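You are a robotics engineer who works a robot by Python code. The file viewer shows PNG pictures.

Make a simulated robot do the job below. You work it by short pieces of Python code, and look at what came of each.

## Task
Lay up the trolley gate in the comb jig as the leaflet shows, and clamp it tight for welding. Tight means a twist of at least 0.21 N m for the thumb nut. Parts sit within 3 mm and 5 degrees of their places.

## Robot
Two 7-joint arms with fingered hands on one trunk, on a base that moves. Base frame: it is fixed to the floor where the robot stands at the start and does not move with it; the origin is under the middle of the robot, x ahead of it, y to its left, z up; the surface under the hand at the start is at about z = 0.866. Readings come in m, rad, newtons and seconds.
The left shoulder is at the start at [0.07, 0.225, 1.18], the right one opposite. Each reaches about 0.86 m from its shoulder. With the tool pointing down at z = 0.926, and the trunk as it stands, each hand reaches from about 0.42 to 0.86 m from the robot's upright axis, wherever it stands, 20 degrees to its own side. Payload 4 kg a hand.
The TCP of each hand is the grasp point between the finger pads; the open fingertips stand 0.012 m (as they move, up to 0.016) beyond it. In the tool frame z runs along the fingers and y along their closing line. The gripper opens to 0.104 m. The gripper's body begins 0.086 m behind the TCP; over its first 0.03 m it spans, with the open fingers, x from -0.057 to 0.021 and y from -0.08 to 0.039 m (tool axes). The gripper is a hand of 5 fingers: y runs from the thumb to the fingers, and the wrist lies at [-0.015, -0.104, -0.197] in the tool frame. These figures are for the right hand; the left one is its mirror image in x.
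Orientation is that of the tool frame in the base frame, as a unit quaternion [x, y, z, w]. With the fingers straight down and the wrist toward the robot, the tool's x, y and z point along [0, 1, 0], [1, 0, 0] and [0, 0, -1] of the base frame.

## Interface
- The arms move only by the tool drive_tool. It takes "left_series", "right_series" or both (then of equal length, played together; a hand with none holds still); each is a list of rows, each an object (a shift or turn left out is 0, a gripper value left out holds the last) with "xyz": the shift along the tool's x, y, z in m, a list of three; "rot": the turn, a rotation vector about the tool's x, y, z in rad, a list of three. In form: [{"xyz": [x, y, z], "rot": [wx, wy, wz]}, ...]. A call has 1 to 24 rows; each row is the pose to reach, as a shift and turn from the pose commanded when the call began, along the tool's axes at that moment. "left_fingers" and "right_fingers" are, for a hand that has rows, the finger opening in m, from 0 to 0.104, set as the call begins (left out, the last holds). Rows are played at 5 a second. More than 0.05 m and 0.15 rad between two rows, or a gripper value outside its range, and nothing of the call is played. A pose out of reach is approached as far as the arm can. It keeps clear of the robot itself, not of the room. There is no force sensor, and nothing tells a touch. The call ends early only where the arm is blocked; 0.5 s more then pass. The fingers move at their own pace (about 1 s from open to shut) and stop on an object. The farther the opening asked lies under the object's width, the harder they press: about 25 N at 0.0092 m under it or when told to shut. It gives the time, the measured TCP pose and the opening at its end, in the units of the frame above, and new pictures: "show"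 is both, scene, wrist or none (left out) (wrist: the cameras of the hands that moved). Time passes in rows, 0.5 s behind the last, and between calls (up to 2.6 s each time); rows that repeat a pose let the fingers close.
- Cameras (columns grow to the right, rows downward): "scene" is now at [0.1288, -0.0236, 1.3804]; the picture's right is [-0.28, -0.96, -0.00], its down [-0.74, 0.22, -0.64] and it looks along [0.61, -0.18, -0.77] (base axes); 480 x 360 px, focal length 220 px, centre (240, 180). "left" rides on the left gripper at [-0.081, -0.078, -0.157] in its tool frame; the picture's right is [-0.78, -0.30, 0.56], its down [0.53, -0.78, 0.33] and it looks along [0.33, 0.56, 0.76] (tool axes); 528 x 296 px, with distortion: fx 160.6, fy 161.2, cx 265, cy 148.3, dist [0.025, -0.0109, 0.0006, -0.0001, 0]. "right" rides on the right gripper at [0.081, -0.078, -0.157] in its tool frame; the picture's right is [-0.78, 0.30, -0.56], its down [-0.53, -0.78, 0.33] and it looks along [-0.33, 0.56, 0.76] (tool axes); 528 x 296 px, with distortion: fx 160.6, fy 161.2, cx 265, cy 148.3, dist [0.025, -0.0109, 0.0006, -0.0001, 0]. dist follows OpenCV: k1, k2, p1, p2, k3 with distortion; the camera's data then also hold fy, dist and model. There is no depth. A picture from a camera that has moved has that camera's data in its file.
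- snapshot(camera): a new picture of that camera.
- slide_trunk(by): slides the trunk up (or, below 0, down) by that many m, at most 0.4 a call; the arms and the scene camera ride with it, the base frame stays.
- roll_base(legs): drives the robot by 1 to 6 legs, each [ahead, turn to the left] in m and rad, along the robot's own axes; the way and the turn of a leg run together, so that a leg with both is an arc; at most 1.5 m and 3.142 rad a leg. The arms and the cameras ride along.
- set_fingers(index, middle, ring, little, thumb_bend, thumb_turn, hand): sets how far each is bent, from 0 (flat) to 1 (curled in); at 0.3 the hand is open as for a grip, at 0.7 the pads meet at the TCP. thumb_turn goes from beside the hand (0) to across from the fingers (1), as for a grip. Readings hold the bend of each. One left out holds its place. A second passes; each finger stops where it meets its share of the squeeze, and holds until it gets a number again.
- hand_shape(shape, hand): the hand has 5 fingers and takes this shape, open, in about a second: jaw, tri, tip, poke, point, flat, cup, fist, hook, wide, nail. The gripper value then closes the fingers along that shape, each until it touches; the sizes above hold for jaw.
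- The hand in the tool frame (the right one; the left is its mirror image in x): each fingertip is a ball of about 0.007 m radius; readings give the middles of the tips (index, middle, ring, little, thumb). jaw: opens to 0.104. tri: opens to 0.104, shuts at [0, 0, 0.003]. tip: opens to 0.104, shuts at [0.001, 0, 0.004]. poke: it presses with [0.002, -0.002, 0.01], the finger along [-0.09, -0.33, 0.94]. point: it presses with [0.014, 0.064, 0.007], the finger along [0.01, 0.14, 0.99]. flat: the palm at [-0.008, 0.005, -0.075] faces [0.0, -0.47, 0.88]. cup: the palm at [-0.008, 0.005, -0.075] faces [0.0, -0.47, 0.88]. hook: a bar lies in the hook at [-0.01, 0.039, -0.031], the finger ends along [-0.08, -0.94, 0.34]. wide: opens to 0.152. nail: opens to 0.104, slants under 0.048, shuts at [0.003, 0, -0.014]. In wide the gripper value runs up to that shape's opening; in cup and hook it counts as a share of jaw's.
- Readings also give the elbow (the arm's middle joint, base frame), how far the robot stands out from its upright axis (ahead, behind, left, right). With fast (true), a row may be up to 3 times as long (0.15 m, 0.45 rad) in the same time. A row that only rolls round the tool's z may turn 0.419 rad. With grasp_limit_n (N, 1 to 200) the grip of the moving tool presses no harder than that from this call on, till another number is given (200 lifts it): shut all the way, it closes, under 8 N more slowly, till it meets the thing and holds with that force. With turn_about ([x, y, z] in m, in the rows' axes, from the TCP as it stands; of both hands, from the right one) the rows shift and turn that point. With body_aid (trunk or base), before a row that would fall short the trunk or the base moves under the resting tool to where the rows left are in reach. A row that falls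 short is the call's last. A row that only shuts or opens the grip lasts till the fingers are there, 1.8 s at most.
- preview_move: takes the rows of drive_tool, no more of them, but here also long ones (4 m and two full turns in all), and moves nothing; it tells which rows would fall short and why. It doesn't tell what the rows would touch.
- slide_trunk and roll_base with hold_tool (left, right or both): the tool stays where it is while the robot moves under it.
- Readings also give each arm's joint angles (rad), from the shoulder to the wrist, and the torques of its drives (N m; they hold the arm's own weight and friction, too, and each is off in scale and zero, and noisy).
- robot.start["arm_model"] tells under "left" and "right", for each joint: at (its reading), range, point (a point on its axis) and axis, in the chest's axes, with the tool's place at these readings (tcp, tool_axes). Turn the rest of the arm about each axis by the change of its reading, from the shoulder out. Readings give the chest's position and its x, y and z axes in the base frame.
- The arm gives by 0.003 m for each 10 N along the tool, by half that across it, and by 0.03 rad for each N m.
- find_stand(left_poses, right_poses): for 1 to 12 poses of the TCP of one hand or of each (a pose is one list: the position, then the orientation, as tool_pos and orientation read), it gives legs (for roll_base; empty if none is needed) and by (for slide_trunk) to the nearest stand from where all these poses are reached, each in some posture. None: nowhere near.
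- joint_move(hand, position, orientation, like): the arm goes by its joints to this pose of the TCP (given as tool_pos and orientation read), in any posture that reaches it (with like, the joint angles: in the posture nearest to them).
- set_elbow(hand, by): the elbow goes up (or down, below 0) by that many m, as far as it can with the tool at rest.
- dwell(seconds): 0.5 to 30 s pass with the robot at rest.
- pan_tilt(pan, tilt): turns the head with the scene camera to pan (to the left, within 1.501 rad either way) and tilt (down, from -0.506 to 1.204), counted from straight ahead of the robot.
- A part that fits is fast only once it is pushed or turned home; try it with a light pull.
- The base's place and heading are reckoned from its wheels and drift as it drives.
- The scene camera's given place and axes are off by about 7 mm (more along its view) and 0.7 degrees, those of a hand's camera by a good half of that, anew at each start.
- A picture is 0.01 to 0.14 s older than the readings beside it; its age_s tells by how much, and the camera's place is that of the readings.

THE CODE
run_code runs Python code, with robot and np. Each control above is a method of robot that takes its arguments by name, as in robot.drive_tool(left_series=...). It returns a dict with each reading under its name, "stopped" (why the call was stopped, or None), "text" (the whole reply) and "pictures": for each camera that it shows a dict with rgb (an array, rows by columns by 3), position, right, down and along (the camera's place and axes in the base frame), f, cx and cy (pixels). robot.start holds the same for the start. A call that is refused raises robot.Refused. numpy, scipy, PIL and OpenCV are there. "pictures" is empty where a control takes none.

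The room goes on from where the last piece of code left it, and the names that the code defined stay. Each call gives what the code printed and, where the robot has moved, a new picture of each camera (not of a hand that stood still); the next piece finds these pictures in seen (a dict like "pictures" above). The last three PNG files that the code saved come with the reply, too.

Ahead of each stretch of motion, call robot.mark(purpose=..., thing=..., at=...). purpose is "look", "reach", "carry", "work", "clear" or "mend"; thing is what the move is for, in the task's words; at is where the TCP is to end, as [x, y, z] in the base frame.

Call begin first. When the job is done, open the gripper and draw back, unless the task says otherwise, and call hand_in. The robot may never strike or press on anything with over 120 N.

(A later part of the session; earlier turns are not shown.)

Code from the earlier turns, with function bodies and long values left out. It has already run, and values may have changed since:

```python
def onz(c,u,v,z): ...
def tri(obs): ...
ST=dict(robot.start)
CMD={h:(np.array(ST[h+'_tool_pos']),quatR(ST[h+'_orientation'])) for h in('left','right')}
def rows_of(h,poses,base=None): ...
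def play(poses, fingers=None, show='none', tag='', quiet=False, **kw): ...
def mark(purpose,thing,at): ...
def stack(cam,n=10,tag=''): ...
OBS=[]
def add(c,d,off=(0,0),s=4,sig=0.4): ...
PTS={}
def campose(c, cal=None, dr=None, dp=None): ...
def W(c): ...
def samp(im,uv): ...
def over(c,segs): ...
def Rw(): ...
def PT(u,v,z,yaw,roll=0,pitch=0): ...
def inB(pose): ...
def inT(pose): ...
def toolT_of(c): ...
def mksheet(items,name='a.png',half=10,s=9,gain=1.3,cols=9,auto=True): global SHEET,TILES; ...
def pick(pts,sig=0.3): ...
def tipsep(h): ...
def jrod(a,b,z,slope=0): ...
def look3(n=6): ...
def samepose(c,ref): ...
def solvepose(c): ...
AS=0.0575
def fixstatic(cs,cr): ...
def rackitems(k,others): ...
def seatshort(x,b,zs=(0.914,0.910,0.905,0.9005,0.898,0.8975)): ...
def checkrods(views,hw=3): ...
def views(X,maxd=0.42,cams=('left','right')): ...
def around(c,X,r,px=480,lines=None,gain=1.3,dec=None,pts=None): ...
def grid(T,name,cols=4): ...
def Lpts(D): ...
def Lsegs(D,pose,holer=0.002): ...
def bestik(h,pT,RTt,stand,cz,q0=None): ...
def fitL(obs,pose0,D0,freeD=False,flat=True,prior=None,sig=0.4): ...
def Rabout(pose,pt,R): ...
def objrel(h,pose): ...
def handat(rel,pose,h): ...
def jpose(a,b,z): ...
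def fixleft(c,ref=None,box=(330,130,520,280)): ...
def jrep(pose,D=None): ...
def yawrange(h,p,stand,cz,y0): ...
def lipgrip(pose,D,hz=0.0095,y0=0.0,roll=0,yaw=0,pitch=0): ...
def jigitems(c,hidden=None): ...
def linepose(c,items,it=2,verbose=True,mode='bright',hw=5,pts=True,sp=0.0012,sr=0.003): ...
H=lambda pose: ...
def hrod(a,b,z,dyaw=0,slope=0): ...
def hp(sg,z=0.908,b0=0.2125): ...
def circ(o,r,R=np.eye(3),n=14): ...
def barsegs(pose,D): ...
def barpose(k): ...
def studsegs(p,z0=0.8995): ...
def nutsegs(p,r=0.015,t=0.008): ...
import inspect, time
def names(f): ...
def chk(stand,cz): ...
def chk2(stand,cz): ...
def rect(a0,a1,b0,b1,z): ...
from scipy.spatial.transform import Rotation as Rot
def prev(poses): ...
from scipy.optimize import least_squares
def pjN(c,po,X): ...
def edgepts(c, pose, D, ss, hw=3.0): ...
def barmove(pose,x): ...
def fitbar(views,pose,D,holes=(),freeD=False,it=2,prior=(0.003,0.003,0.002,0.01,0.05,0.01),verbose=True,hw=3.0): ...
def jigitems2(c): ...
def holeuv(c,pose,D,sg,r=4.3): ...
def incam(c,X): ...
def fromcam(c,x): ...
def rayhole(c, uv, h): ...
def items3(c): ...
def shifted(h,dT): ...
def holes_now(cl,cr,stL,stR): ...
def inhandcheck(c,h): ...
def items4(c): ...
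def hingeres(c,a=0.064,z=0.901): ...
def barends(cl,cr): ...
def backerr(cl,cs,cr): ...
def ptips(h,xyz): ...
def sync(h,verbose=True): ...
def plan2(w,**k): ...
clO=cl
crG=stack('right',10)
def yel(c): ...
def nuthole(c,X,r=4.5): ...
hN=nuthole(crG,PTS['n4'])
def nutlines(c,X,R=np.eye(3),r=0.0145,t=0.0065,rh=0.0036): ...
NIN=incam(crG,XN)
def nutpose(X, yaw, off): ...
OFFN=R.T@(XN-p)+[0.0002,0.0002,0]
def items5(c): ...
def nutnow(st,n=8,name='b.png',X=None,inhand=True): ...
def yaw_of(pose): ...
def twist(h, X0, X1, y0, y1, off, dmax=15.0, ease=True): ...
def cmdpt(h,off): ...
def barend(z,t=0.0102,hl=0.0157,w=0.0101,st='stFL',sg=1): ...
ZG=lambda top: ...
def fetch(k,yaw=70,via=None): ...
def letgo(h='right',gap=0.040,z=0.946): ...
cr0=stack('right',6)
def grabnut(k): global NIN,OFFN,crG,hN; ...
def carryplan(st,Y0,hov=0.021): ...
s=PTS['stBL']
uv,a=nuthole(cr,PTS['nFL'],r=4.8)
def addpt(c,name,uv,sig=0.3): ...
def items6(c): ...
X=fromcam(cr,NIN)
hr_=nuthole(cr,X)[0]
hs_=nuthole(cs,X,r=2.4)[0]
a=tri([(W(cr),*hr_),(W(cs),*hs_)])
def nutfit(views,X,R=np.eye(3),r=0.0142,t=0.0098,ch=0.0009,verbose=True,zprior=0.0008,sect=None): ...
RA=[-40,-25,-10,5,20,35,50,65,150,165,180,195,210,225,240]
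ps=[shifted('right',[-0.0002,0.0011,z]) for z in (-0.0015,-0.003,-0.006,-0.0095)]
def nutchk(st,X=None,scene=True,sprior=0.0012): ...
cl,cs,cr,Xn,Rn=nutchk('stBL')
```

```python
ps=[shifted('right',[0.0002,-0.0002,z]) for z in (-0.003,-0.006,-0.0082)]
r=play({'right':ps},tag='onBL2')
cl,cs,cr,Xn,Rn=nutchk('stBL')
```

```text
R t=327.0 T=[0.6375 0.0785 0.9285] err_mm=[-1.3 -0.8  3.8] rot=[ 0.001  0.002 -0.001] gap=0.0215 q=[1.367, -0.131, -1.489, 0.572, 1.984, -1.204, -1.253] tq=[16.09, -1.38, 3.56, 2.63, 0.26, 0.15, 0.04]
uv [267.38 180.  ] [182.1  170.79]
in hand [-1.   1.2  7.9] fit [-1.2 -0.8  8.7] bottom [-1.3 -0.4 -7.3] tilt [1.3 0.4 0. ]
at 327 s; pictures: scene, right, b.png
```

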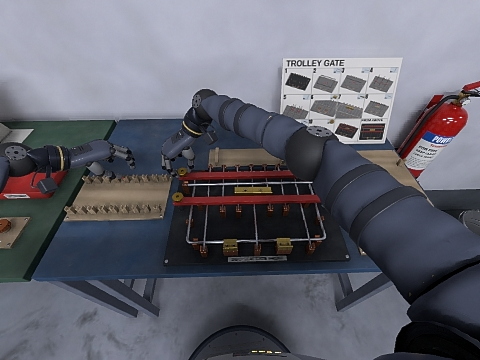

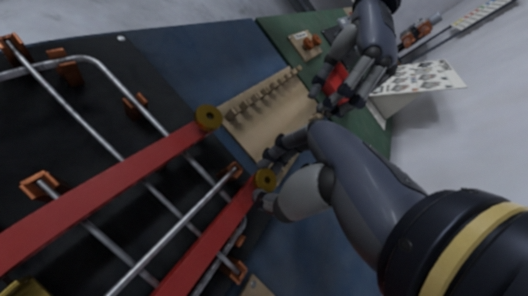

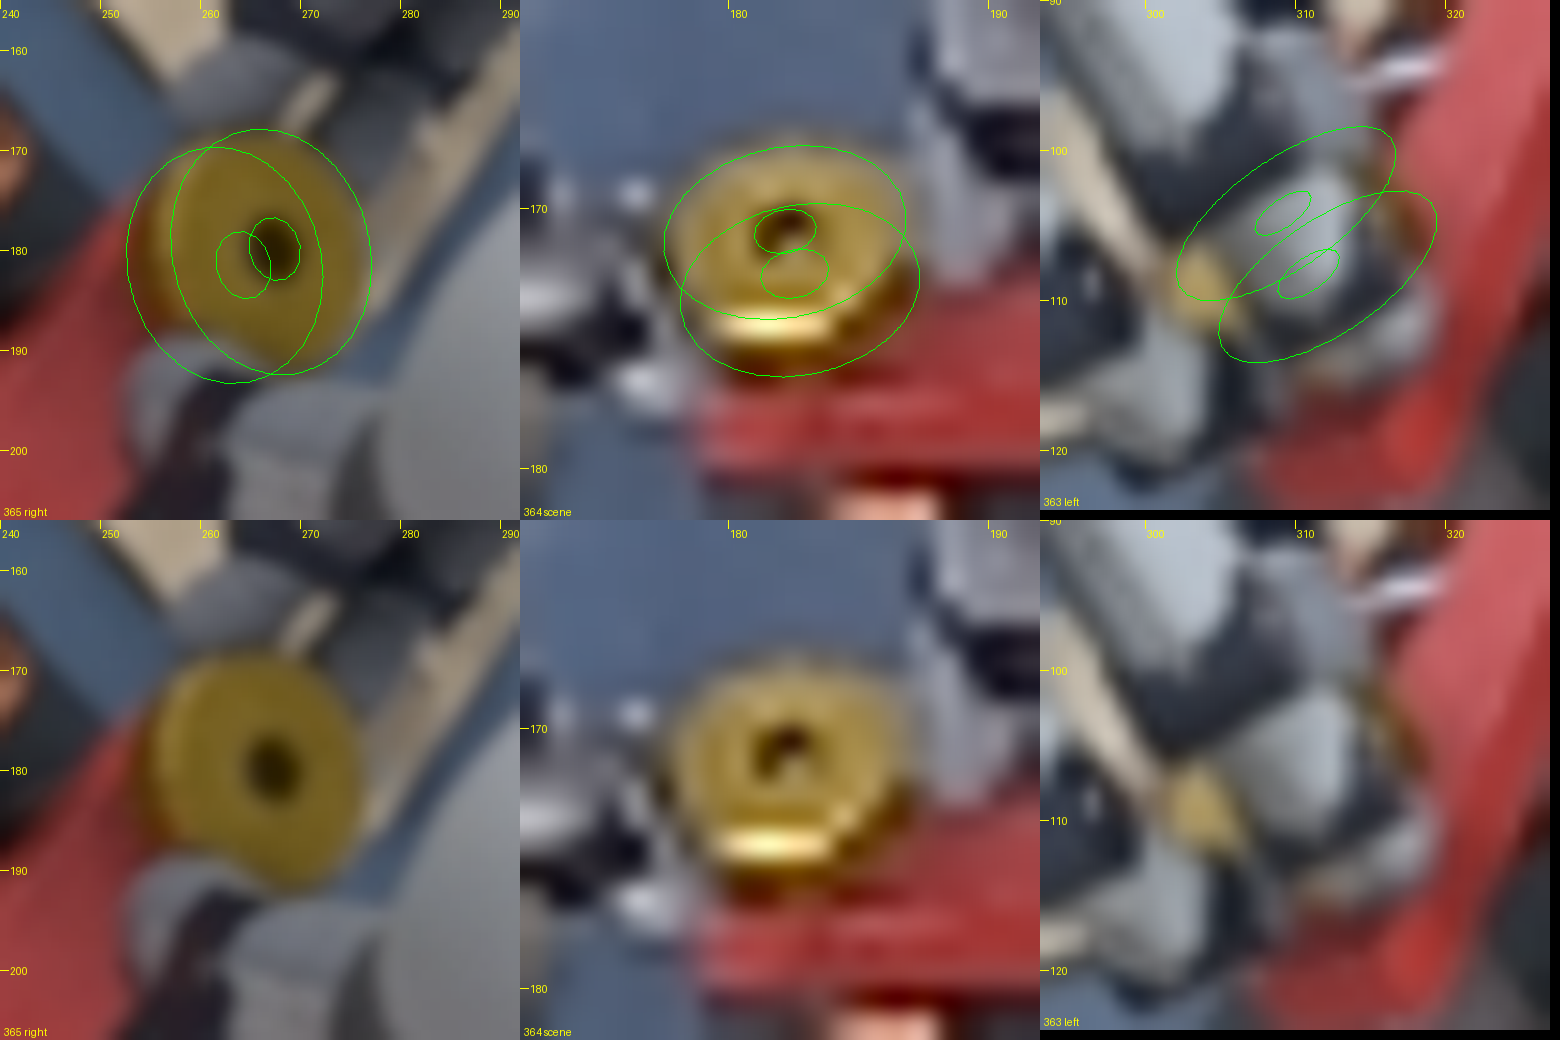

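```python
p,R=toolT_of(cr); OFFN2=R.T@(Xn-p); print(np.round(OFFN2*1000,1))
X0=cmdpt('right',OFFN2); print(np.round((X0-s)*1000,1))
X1=np.r_[s[:2]+[-0.0003,-0.0003],X0[2]]
ps={'right':twist('right',X0,X1,108,0,OFFN2,dmax=18)}
prev(ps)
r=play(ps,tag='turnBL1')
cl,cs,cr,Xn,Rn=nutchk('stBL',scene=False)
def hz(c,st,h0=0.006,r=3.6):
    s=PTS[st]; uv,a=nuthole(c,s+[0,0,h0],r=r); hs=np.arange(-0.004,0.014,0.00005); P=pjN(c,campose(c),s+np.c_[0*hs,0*hs,hs]); d=np.linalg.norm(P-uv,axis=1); i=d.argmin()
    return round(hs[i]*1000,2),round(d[i],2),round(a,1)
print('left cam heights',hz(cl,'stBL'),hz(cl,'stFL',r=4.6),'right cam',hz(cr,'stBL',r=4.5))
```

```text
[-0.2 -0.7 -2.8]
[-0.2 -1.1  4.1]
every row is in reach
right fingertips at the last pose, as now bent (base frame): [[0.663, -0.053, 0.921], [0.66, -0.07, 0.922], [0.636, -0.082, 0.991], [0.632, -0.094, 0.996], [0.626, -0.055, 0.922]]
R t=329.1 T=[0.6387 0.0805 0.9276] err_mm=[-1.2  0.8  2.9] rot=[0.004 0.002 0.002] gap=0.0207 q=[1.436, -0.093, -1.724, 1.199, 0.841, -1.311, 1.531] tq=[15.29, -0.03, 6.39, 1.76, -0.33, -0.28, 0.09]
uv [268.01 179.93] [182.39 172.49]
in hand [0.6 0.  7. ] fit [-0.7 -0.   7.1] bottom [-1.   0.4 -8.9] tilt [1.4 1.3 0. ]
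left cam heights (np.float64(5.75), np.float64(0.42), np.float64(8.7)) (np.float64(4.9), np.float64(0.44), np.float64(20.7)) right cam (np.float64(6.7), np.float64(0.49), np.float64(26.0))
at 329 s; pictures: scene, right, b.png
```

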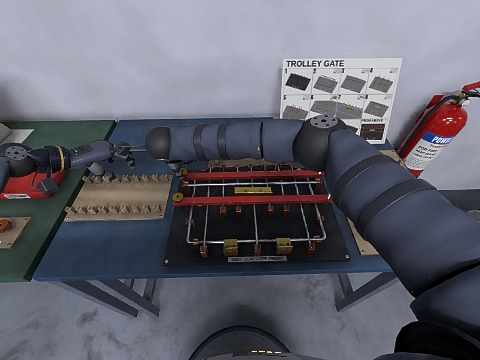

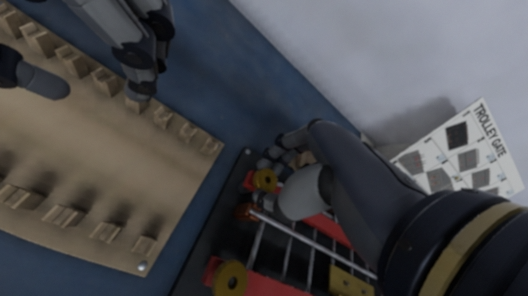

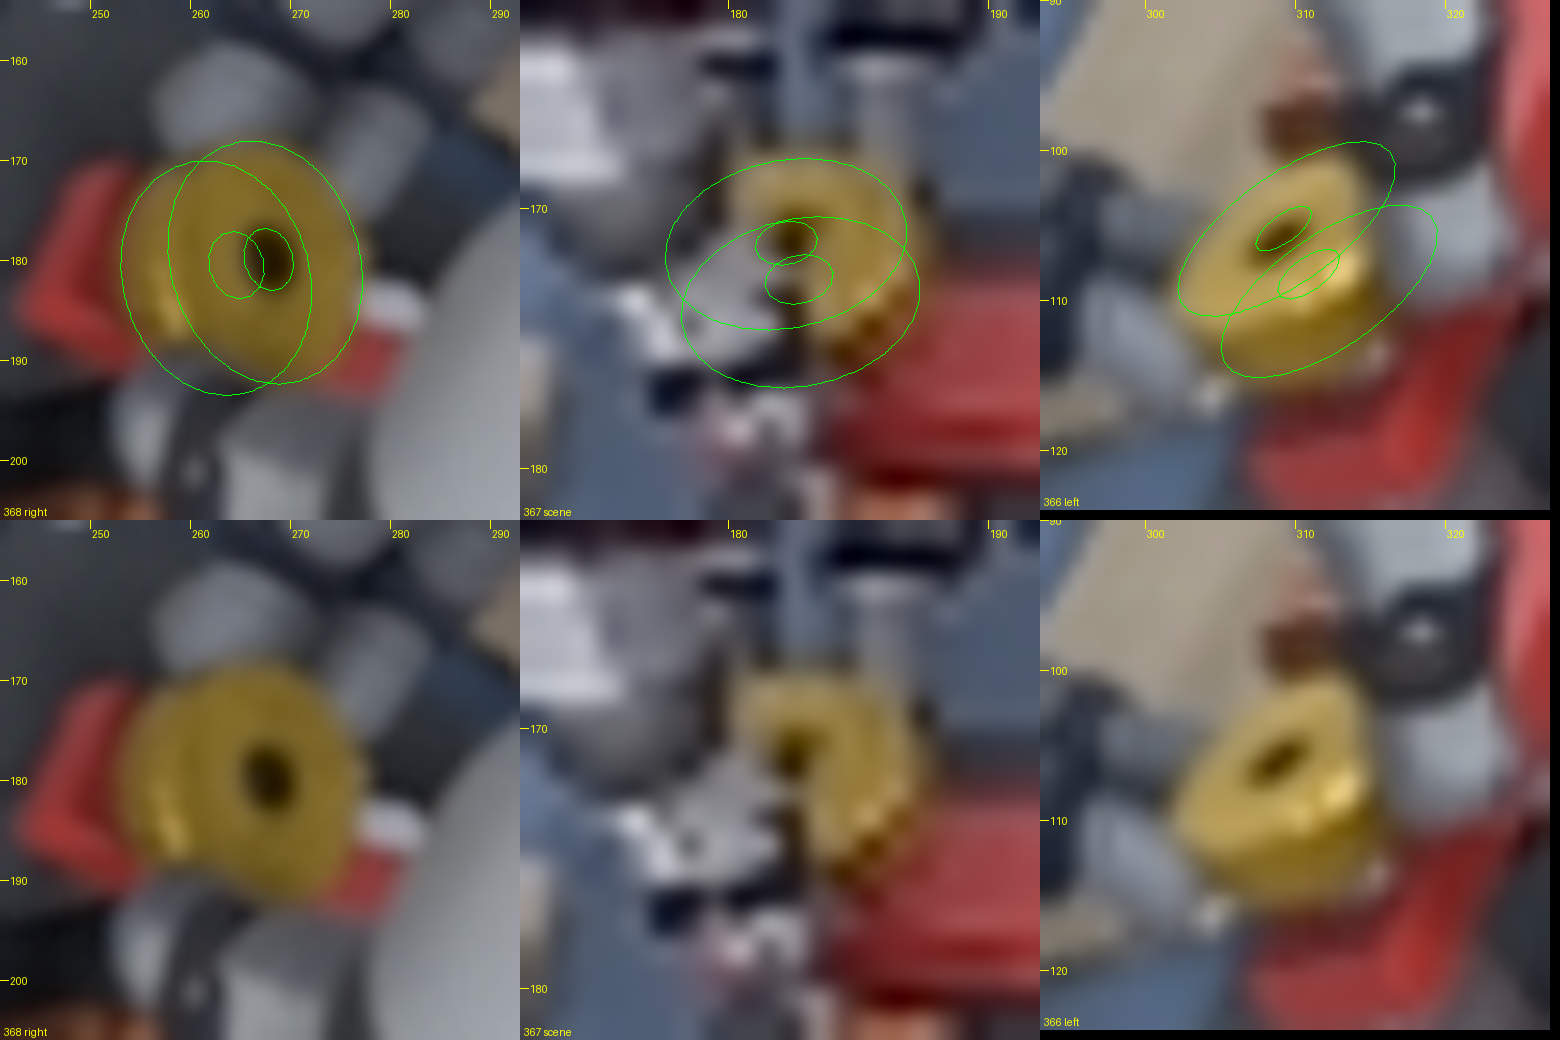

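```python
r=letgo()
clL=stack('left',12); samepose(clL,clO); print(hz(clL,'stBL'),hz(clL,'stFL',r=4.6))
g,ps=fetch('n2',70)
for b in ps[-6:]: print(np.round(inT(b)[0],4),round(yaw_of(b),1))
rr=robot.preview_move(right_series=rows_of('right',ps)); print(len(ps),rr['text'][:200])
if 'every row is in reach' in rr['text']:
    mark('reach','thumb nut',g[0])
    r=play({'right':ps},{'right':0.042},tag='toN2')
    cr0=stack('right',6)
    p,R=toolT_of(cr0); n=PTS['n2']
    uv=nuthole(cr0,n)[0]; X=onz(W(cr0),*uv,0.8727); print('nut in tool',np.round(R.T@(X-p)*1000,1))
    grid([around(cr0,n+[0,0,-0.003],0.04,px=700,lines=nutlines(cr0,n,r=0.014,t=0.01),gain=1.8)],'a.png',1)
```

```text
R t=331.0 T=[0.64   0.0794 0.9463] err_mm=[ 0.1 -0.2  0.3] rot=[ 0.001  0.004 -0.   ] gap=0.0394 q=[1.417, -0.079, -1.641, 1.218, 0.803, -1.372, 1.485] tq=[17.88, -0.69, 7.1, 1.97, -0.61, -0.08, 0.12]
(np.float64(5.95), np.float64(0.25), np.float64(9.4)) (np.float64(5.05), np.float64(0.11), np.float64(20.9))
[ 0.5628 -0.4976  0.955 ] 61.9
[ 0.5582 -0.5323  0.9319] 66.0
[ 0.5537 -0.5655  0.9047] 70.0
[ 0.5518 -0.5742  0.8875] 70.0
[ 0.5518 -0.5742  0.8755] 70.0
[ 0.5518 -0.5742  0.8695] 70.0
19 every row is in reach
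right fingertips at the last pose, as now bent (base frame): [[0.426, -0.652, 0.866], [0.442, -0.661, 0.866], [0.437, -0.698, 0.925], [0.446, -0.705, 0.932], [0.404, -0.702, 0.86
R t=335.2 T=[ 0.5543 -0.575   0.8708] err_mm=[ 2.5 -0.8  1.3] rot=[-0.004  0.     0.001] gap=0.0418 q=[1.262, 1.33, -1.717, 1.121, 2.421, -1.117, -1.698] tq=[8.53, 4.47, 6.43, 0.64, 0.58, -0.12, 0.08]
nut in tool [ 2.3  0.9 -2.3]
at 335 s; pictures: scene, right, a.png
```

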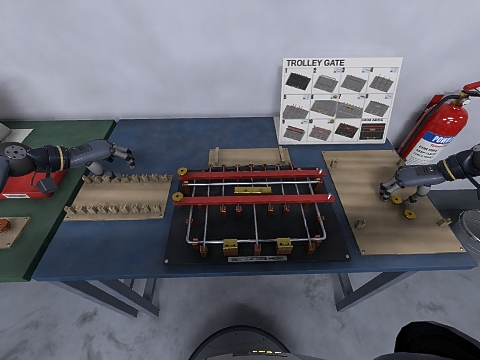

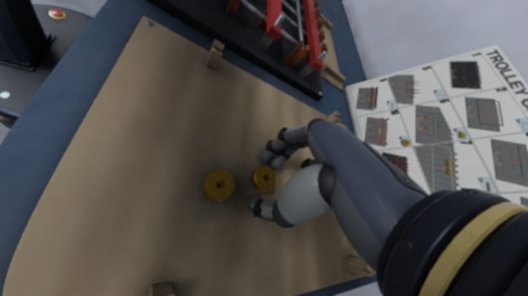

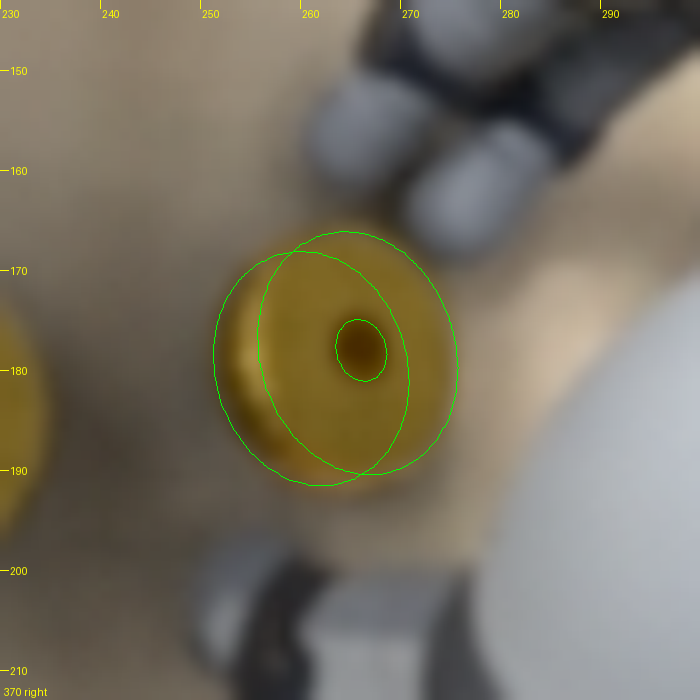

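```python
def grabnut(k,dxyz=(0,0,0)):
    global NIN,OFFN,hN,crG
    t=(CMD['right'][0]+CMD['right'][1]@np.array(dxyz),CMD['right'][1])
    r=play({'right':[t]*4},{'right':0.0},tag='closeN',grasp_limit_n=15)
    print(tipsep('right'),np.round(np.array(ST['right_fingertips'])[[0,1,4]]*1000,1).tolist())
    crG=stack('right',8); n=PTS[k]
    hN=nuthole(crG,n); XN=onz(W(crG),*hN[0],0.8727); p,R=toolT_of(crG); OFFN=R.T@(XN-p); NIN=incam(crG,XN)
    print('nut in tool',np.round(OFFN*1000,1),hN)
    Xn,Rn=nutfit([(crG,hN[0],RA)],XN,zprior=0.0003,verbose=False); print('tilt',np.round(np.degrees(Rot.from_matrix(Rn).as_rotvec()),1))
    grid([around(crG,XN+[0,0,-0.003],0.03,px=600,lines=nutlines(crG,XN,r=0.014,t=0.01),gain=1.8)],'a.png',1)
grabnut('n2',(0.0023,0,0))
for Y in (115,125,135,145):
    ps=carryplan('stFR',Y); 
    r=robot.preview_move(right_series=rows_of('right',ps)); print(Y,len(ps),r['text'][:200].split('\n')[0])
```

```text
R t=336.5 T=[ 0.5524 -0.5744  0.8708] err_mm=[ 2.7 -1.   1.3] rot=[-0.006  0.     0.001] gap=0.0207 q=[1.262, 1.339, -1.716, 1.134, 2.416, -1.114, -1.693] tq=[8.73, 4.09, 6.27, 1.35, 0.73, -0.22, 0.09]
0.0377 [[8.5, 18.0, 3.3], [-8.9, 17.8, 4.2], [-0.6, -19.8, 2.9]]
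nut in tool [ 0.1  0.3 -2.1] (array([267.1926, 179.0657]), np.float64(26.106918665217712))
tilt [-0.3  0.5  0. ]
115 10 every row is in reach
125 10 every row is in reach
135 11 every row is in reach
145 11 every row is in reach
at 336 s; pictures: scene, right, a.png
```

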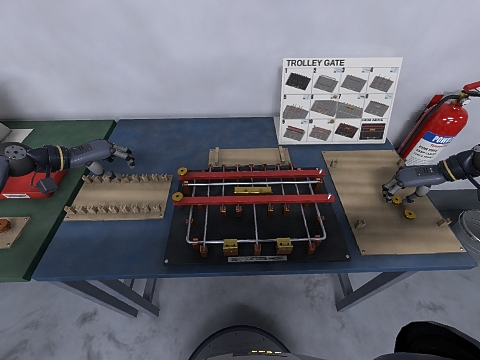

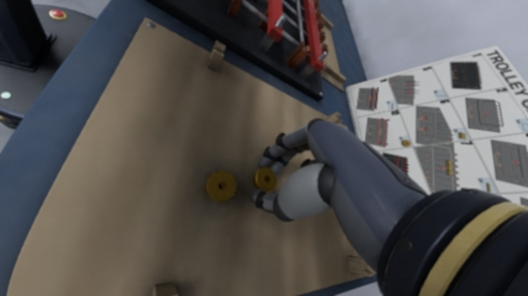

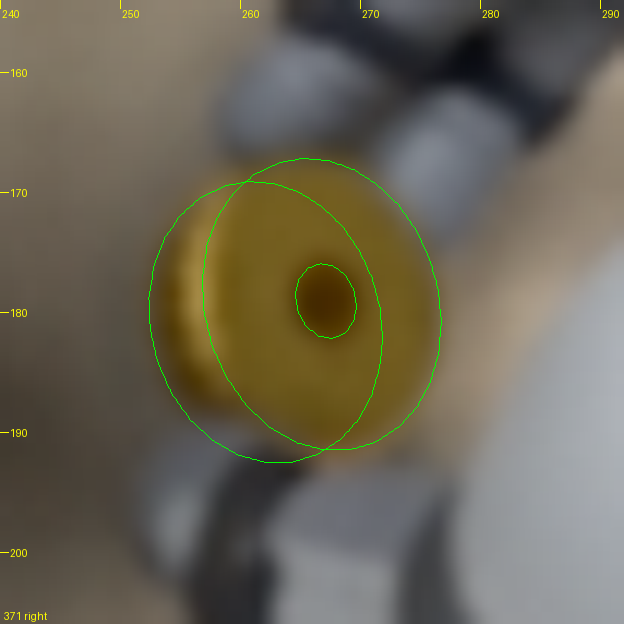

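```python
s=PTS['stFR']; Y0=85
ps=carryplan('stFR',Y0)
mark('carry','thumb nut',ps[-1][0])
r=play({'right':ps},tag='hoverFR')
print({k:v for k,v in ST.items() if 'allow' in k})
cl,cs,cr,Xn,Rn=nutchk('stFR')
mksheet([(cr,'sFR sBR stBR pinL pinR t3 t4 trFL n3 brFR'),(cs,'sFL sFR rkFR nFL trFL')],name='a.png')
```

```text
R t=338.8 T=[ 0.5429 -0.3521  0.9411] err_mm=[ 1.  -2.3 -1.2] rot=[-0.     0.002 -0.003] gap=0.0199 q=[1.393, 1.257, -1.627, 1.737, 2.072, -1.016, -1.145] tq=[10.45, 2.6, 8.3, 2.59, 0.8, 0.26, 0.02]
{"right joints allow a turn about the tool's z of": [3.316, -2.443], "left joints allow a turn about the tool's z of": [2.269, -0.349]}
uv [267.9  178.58] [332.49 189.49]
in hand [ 0.4 -2.4 20.6] fit [ 0.9 -1.7 22. ] bottom [ 0.8 -2.8  6. ] tilt [-4.1  0.6  0. ]
at 339 s; pictures: scene, right, b.png, a.png
```

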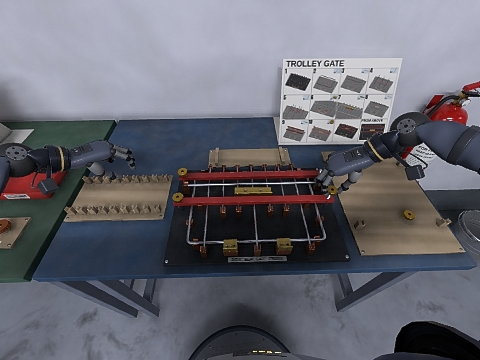

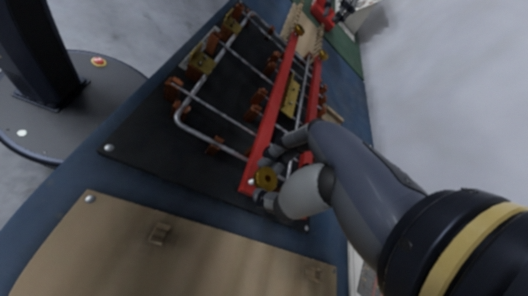

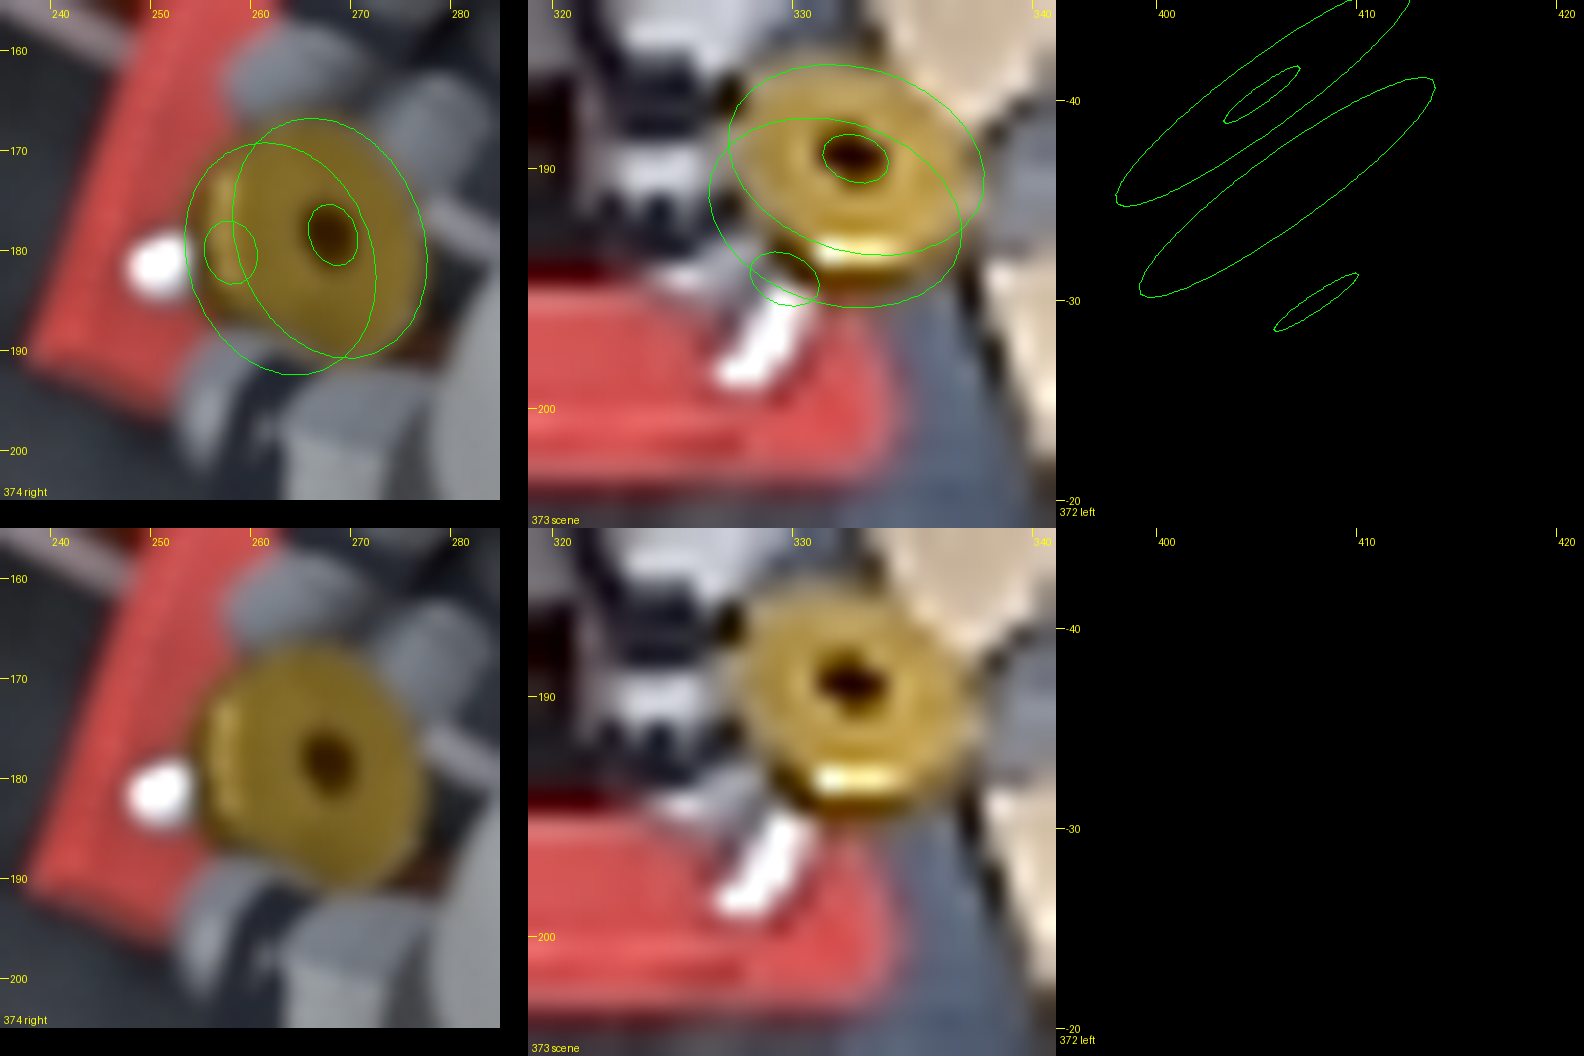

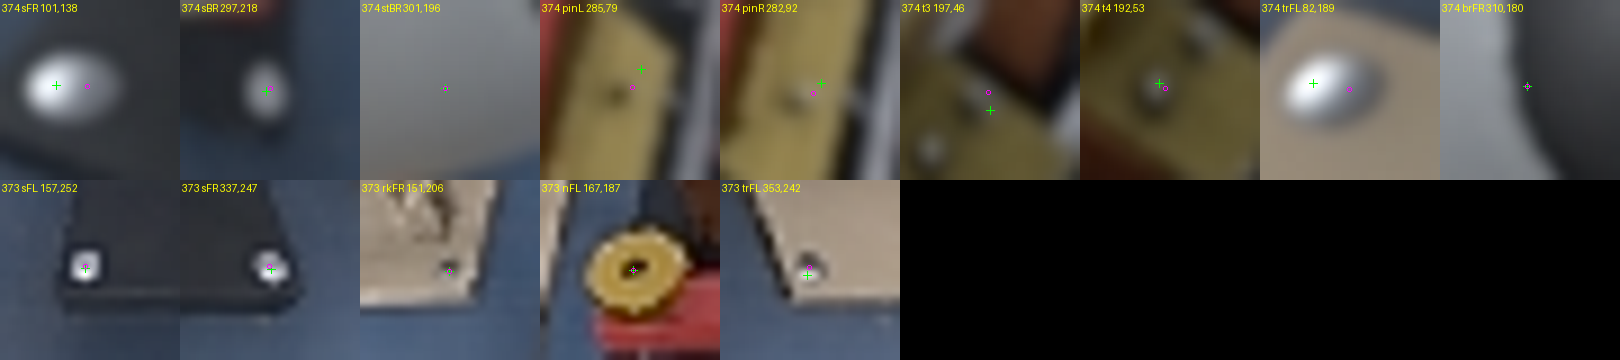

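```python
pick([(74,88),(266,91),(1336,91),(1157,86),(85,268),(271,269),(449,270),(633,269),(810,270)])
def items7(c):
    return [(jrod(0,-0.135,0.8962),0.29,0.002,[(-0.115,-0.04)],[]),(jrod(0,0,0.8962),0.29,0.002,[(-0.115,-0.04)],[])]
linepose(cr,items7(cr)); solvepose(cs)
def refit(cr,cs,st):
    s=PTS[st]; X=fromcam(cr,NIN); hr_=nuthole(cr,X)[0]; hs_=nuthole(cs,X,r=2.4)[0]
    print('in hand',np.round((X-s)*1000,1),'on ray',np.round((onz(W(cr),*hr_,X[2])-s)*1000,1),'scene ray',np.round((onz(W(cs),*hs_,X[2])-s)*1000,1))
    Xn,Rn=nutfit([(cr,hr_,RA),(cs,hs_,list(range(0,360,20)))],onz(W(cr),*hr_,X[2]),verbose=False); print('fit',np.round((Xn-s)*1000,1),'bottom',np.round((Xn-0.016*Rn[:,2]-s)*1000,1),np.round(np.degrees(Rot.from_matrix(Rn).as_rotvec()),1))
    grid([around(c,s+[0,0,0.008],0.028,px=700,lines=nutlines(c,Xn,Rn,r=0.014,t=0.01)+over(c,circ(s,0.004)+circ(np.r_[s[:2],0.9088],0.004)),gain=1.0) for c in (cr,cs)],'b.png',2)
    return Xn,Rn
Xn,Rn=refit(cr,cs,'stFR')
```

```text
374 dp [ 0.8  0.5  0.   0.3 -0.5 -0.4] lines [(9, -0.13), (8, 0.07)] pts [[0.1, -0.1], [0.0, -0.2], [-0.1, 0.1], [0.2, 0.1]]
373 dp [ 0.2  0.  -0.3 -0.6 -0.2  1.2] res [[0.0, -0.1], [-0.1, -0.1], [0.0, 0.1], [0.0, 0.1], [0.0, -0.0]]
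in hand [ 1.4 -1.9 20.7] on ray [ 2.1 -0.9 20.7] scene ray [ 3.  -1.9 20.7]
fit [ 1.6 -1.3 22.3] bottom [ 1.5 -2.5  6.4] [-4.2  0.3  0. ]
at 339 s; pictures: b.png
```

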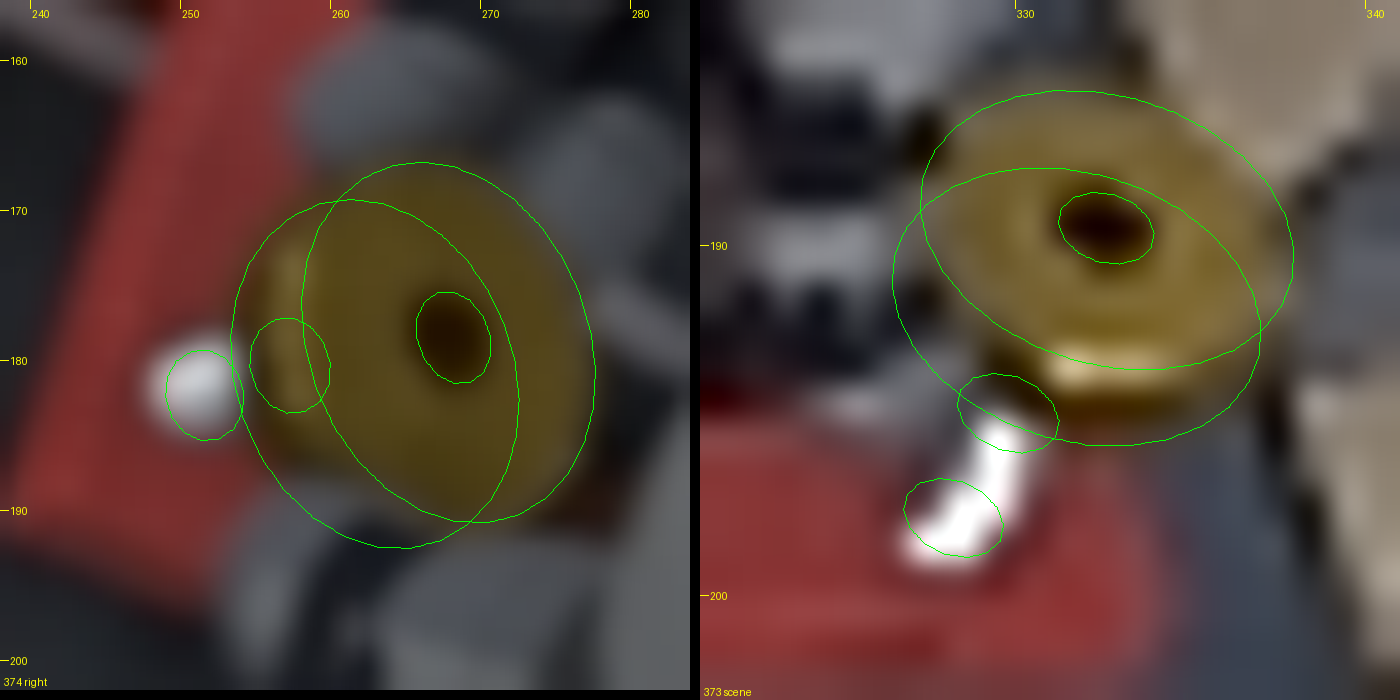

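```python
t=shifted('right',[-0.0013,0.0016,-0.0035])
r=play({'right':[t,t]},tag='hoverFR2')
cl,cs,cr=look3(8)
mksheet([(cr,'sFR sBR t4 trFL'),(cs,'sFL sFR rkFR nFL trFL')],name='a.png')
```

```text
R t=339.6 T=[ 0.5418 -0.3492  0.9377] err_mm=[ 1.3 -0.9 -1.1] rot=[ 0.002  0.002 -0.003] gap=0.0199 q=[1.384, 1.255, -1.628, 1.742, 2.068, -1.004, -1.143] tq=[10.69, 3.14, 7.98, 2.86, 0.64, 0.31, 0.09]
at 340 s; pictures: scene, right, a.png
```

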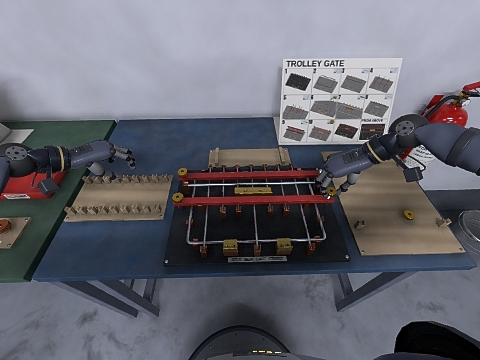

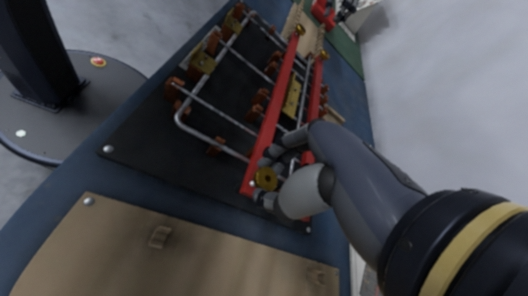

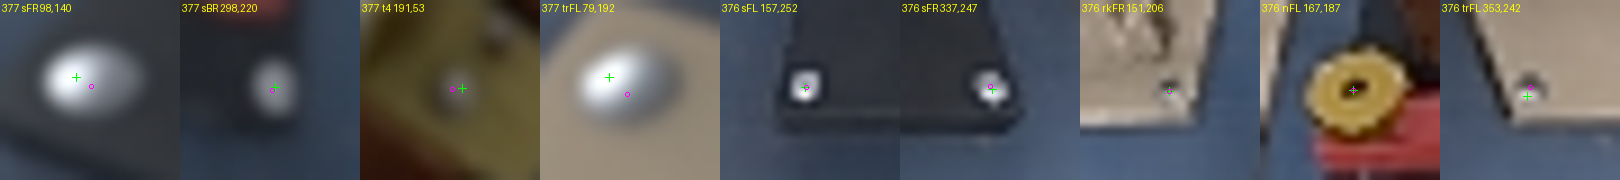

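```python
pick([(93,80),(274,87),(459,85),(631,85),(805,87),(992,88),(1169,90),(1353,89),(1530,90)])
linepose(cr,items7(cr)); solvepose(cs)
Xn,Rn=refit(cr,cs,'stFR')
```

```text
377 dp [ 0.1 -0.8 -0.4  0.1 -0.4  1. ] lines [(9, -0.11), (8, 0.19)] pts [[0.2, -0.1], [-0.1, 0.1], [-0.4, -0.0], [-0.0, 0.1]]
376 dp [ 0.2 -0.  -0.2 -0.6 -0.1  1. ] res [[0.0, -0.0], [-0.1, 0.0], [0.0, 0.1], [0.0, 0.1], [0.1, -0.1]]
in hand [ 0.   0.5 17.2] on ray [ 0.8  1.5 17.2] scene ray [ 0.7  0.6 17.2]
fit [-0.1  0.9 19. ] bottom [ 0.4 -0.5  3.1] [-5.2 -1.8  0. ]
at 340 s; pictures: b.png
```

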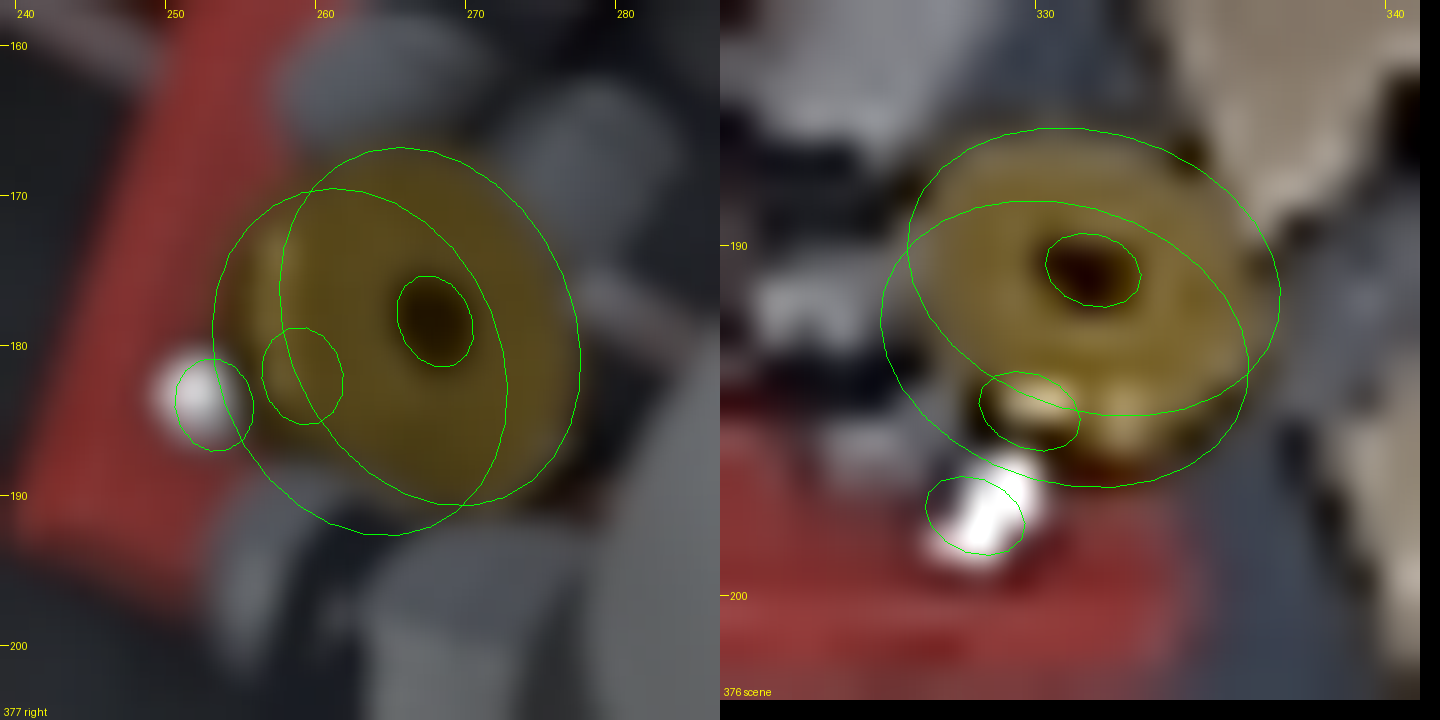

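```python
mark('work','thumb nut',PT(s[0],s[1],0.927,0)[0])
def tilted(h,dT,piv_tool,rvT):
    p,R=inT(CMD[h]); Q=Rot.from_rotvec(np.radians(rvT)).as_matrix(); c=p+R@piv_tool
    return inB((c+Q@(p-c)+np.array(dT),Q@R))
piv=np.array([0,0,0.014])
ps=[tilted('right',[-0.0005,0,z],piv,[2.5,0,0]) for z in (-0.0005,-0.002,-0.005,-0.009)]
r=play({'right':ps},tag='onFR')
cl,cs,cr,Xn,Rn=nutchk('stFR')
```

```text
R t=340.9 T=[ 0.541  -0.3504  0.9298] err_mm=[ 1.  -1.5  0. ] rot=[ 0.002  0.003 -0.005] gap=0.0198 q=[1.4, 1.26, -1.682, 1.719, 2.149, -0.969, -1.222] tq=[10.35, 1.94, 8.28, 3.09, 0.95, 0.39, 0.15]
uv [267.97 178.64] [330.84 192.13]
in hand [-0.8 -0.4  8.9] fit [-0.5 -0.1 10.6] bottom [-0.7 -1.  -5.4] tilt [-3.3  0.6  0. ]
at 341 s; pictures: scene, right, b.png
```

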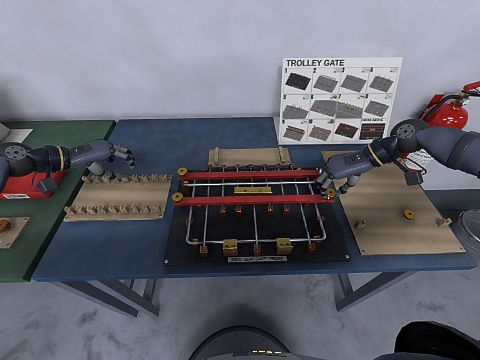

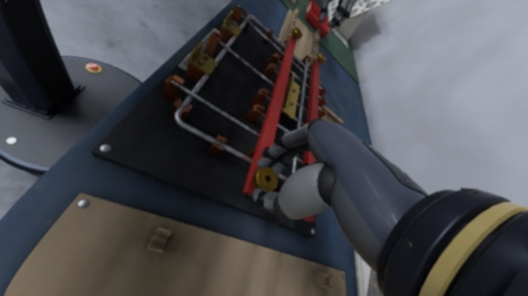

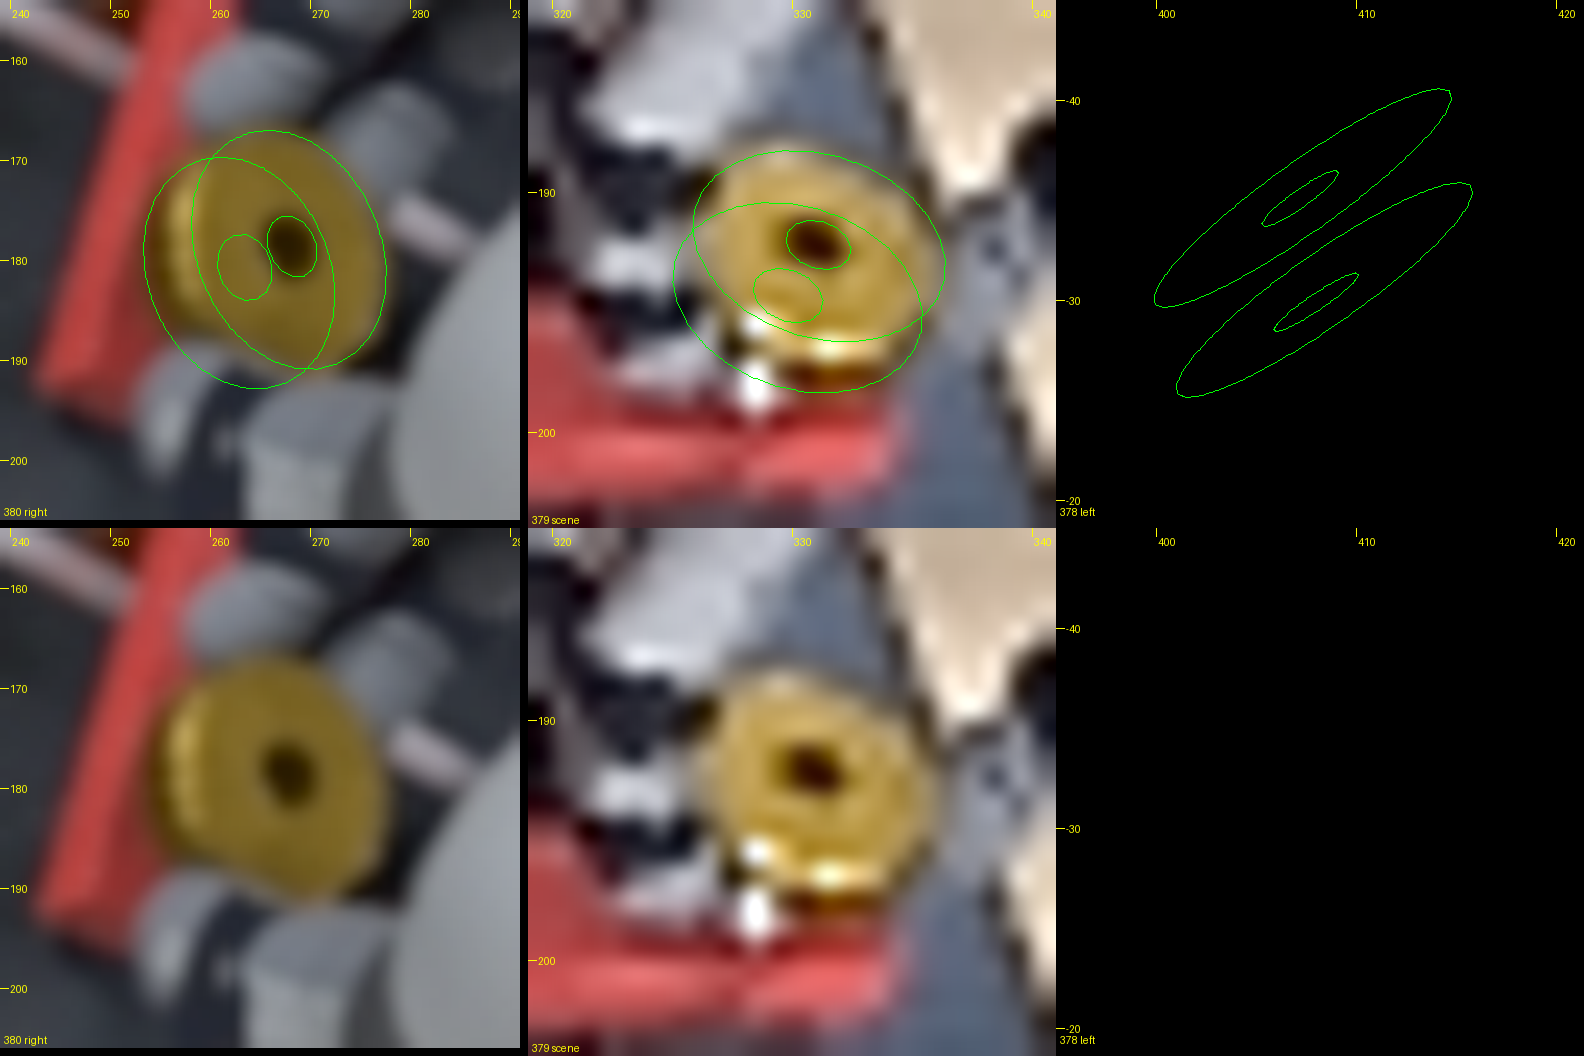

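```python
p,R=toolT_of(cr); OFFN2=R.T@(Xn-p); OFFN2[2]=OFFN[2]-0.0005; print(np.round(OFFN2*1000,1))
d=[shifted('right',[0,0.0003,z]) for z in (-0.003,-0.0052)]
keep=CMD['right']; CMD['right']=d[-1]; X0=cmdpt('right',OFFN2); CMD['right']=keep
print(np.round((X0-s)*1000,1))
X1=np.r_[s[:2],X0[2]-0.0003]
tw=twist('right',X0,X1,85,-35,OFFN2,dmax=18)
# fade the small lean out over the first rows so that every row turns about the tool's z only a little off
ps={'right':d+[nutpose(X0,83,OFFN2)]+tw}
prev(ps)
r=play(ps,tag='turnFR1')
print({k:v for k,v in ST.items() if 'allow' in k})
cl,cs,cr,Xn,Rn=nutchk('stFR',scene=False); print(hz(cr,'stFR',r=4.5))
```

```text
[-0.1  0.7 -2.6]
[-1.6  1.5  3.8]
every row is in reach
right fingertips at the last pose, as now bent (base frame): [[0.476, -0.463, 0.92], [0.462, -0.476, 0.92], [0.436, -0.47, 0.99], [0.427, -0.478, 0.996], [0.445, -0.443, 0.922]]
R t=343.6 T=[ 0.5414 -0.3501  0.927 ] err_mm=[ 0.1 -1.1  2.7] rot=[0.004 0.001 0.004] gap=0.0198 q=[1.23, 1.115, -1.553, 2.211, 0.651, -1.59, 1.838] tq=[9.51, 2.06, 6.84, 3.01, -0.35, -0.14, 0.12]
{"right joints allow a turn about the tool's z of": [1.222, -4.538], "left joints allow a turn about the tool's z of": [2.269, -0.349]}
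uv [268.29 179.16] [330.32 193.47]
in hand [-1.  -0.4  6. ] fit [-1.4 -1.6  6.2] bottom [-1.2 -1.  -9.8] tilt [ 2.2 -0.5  0. ]
(np.float64(8.35), np.float64(1.39), np.float64(23.9))
at 344 s; pictures: scene, right, b.png
```

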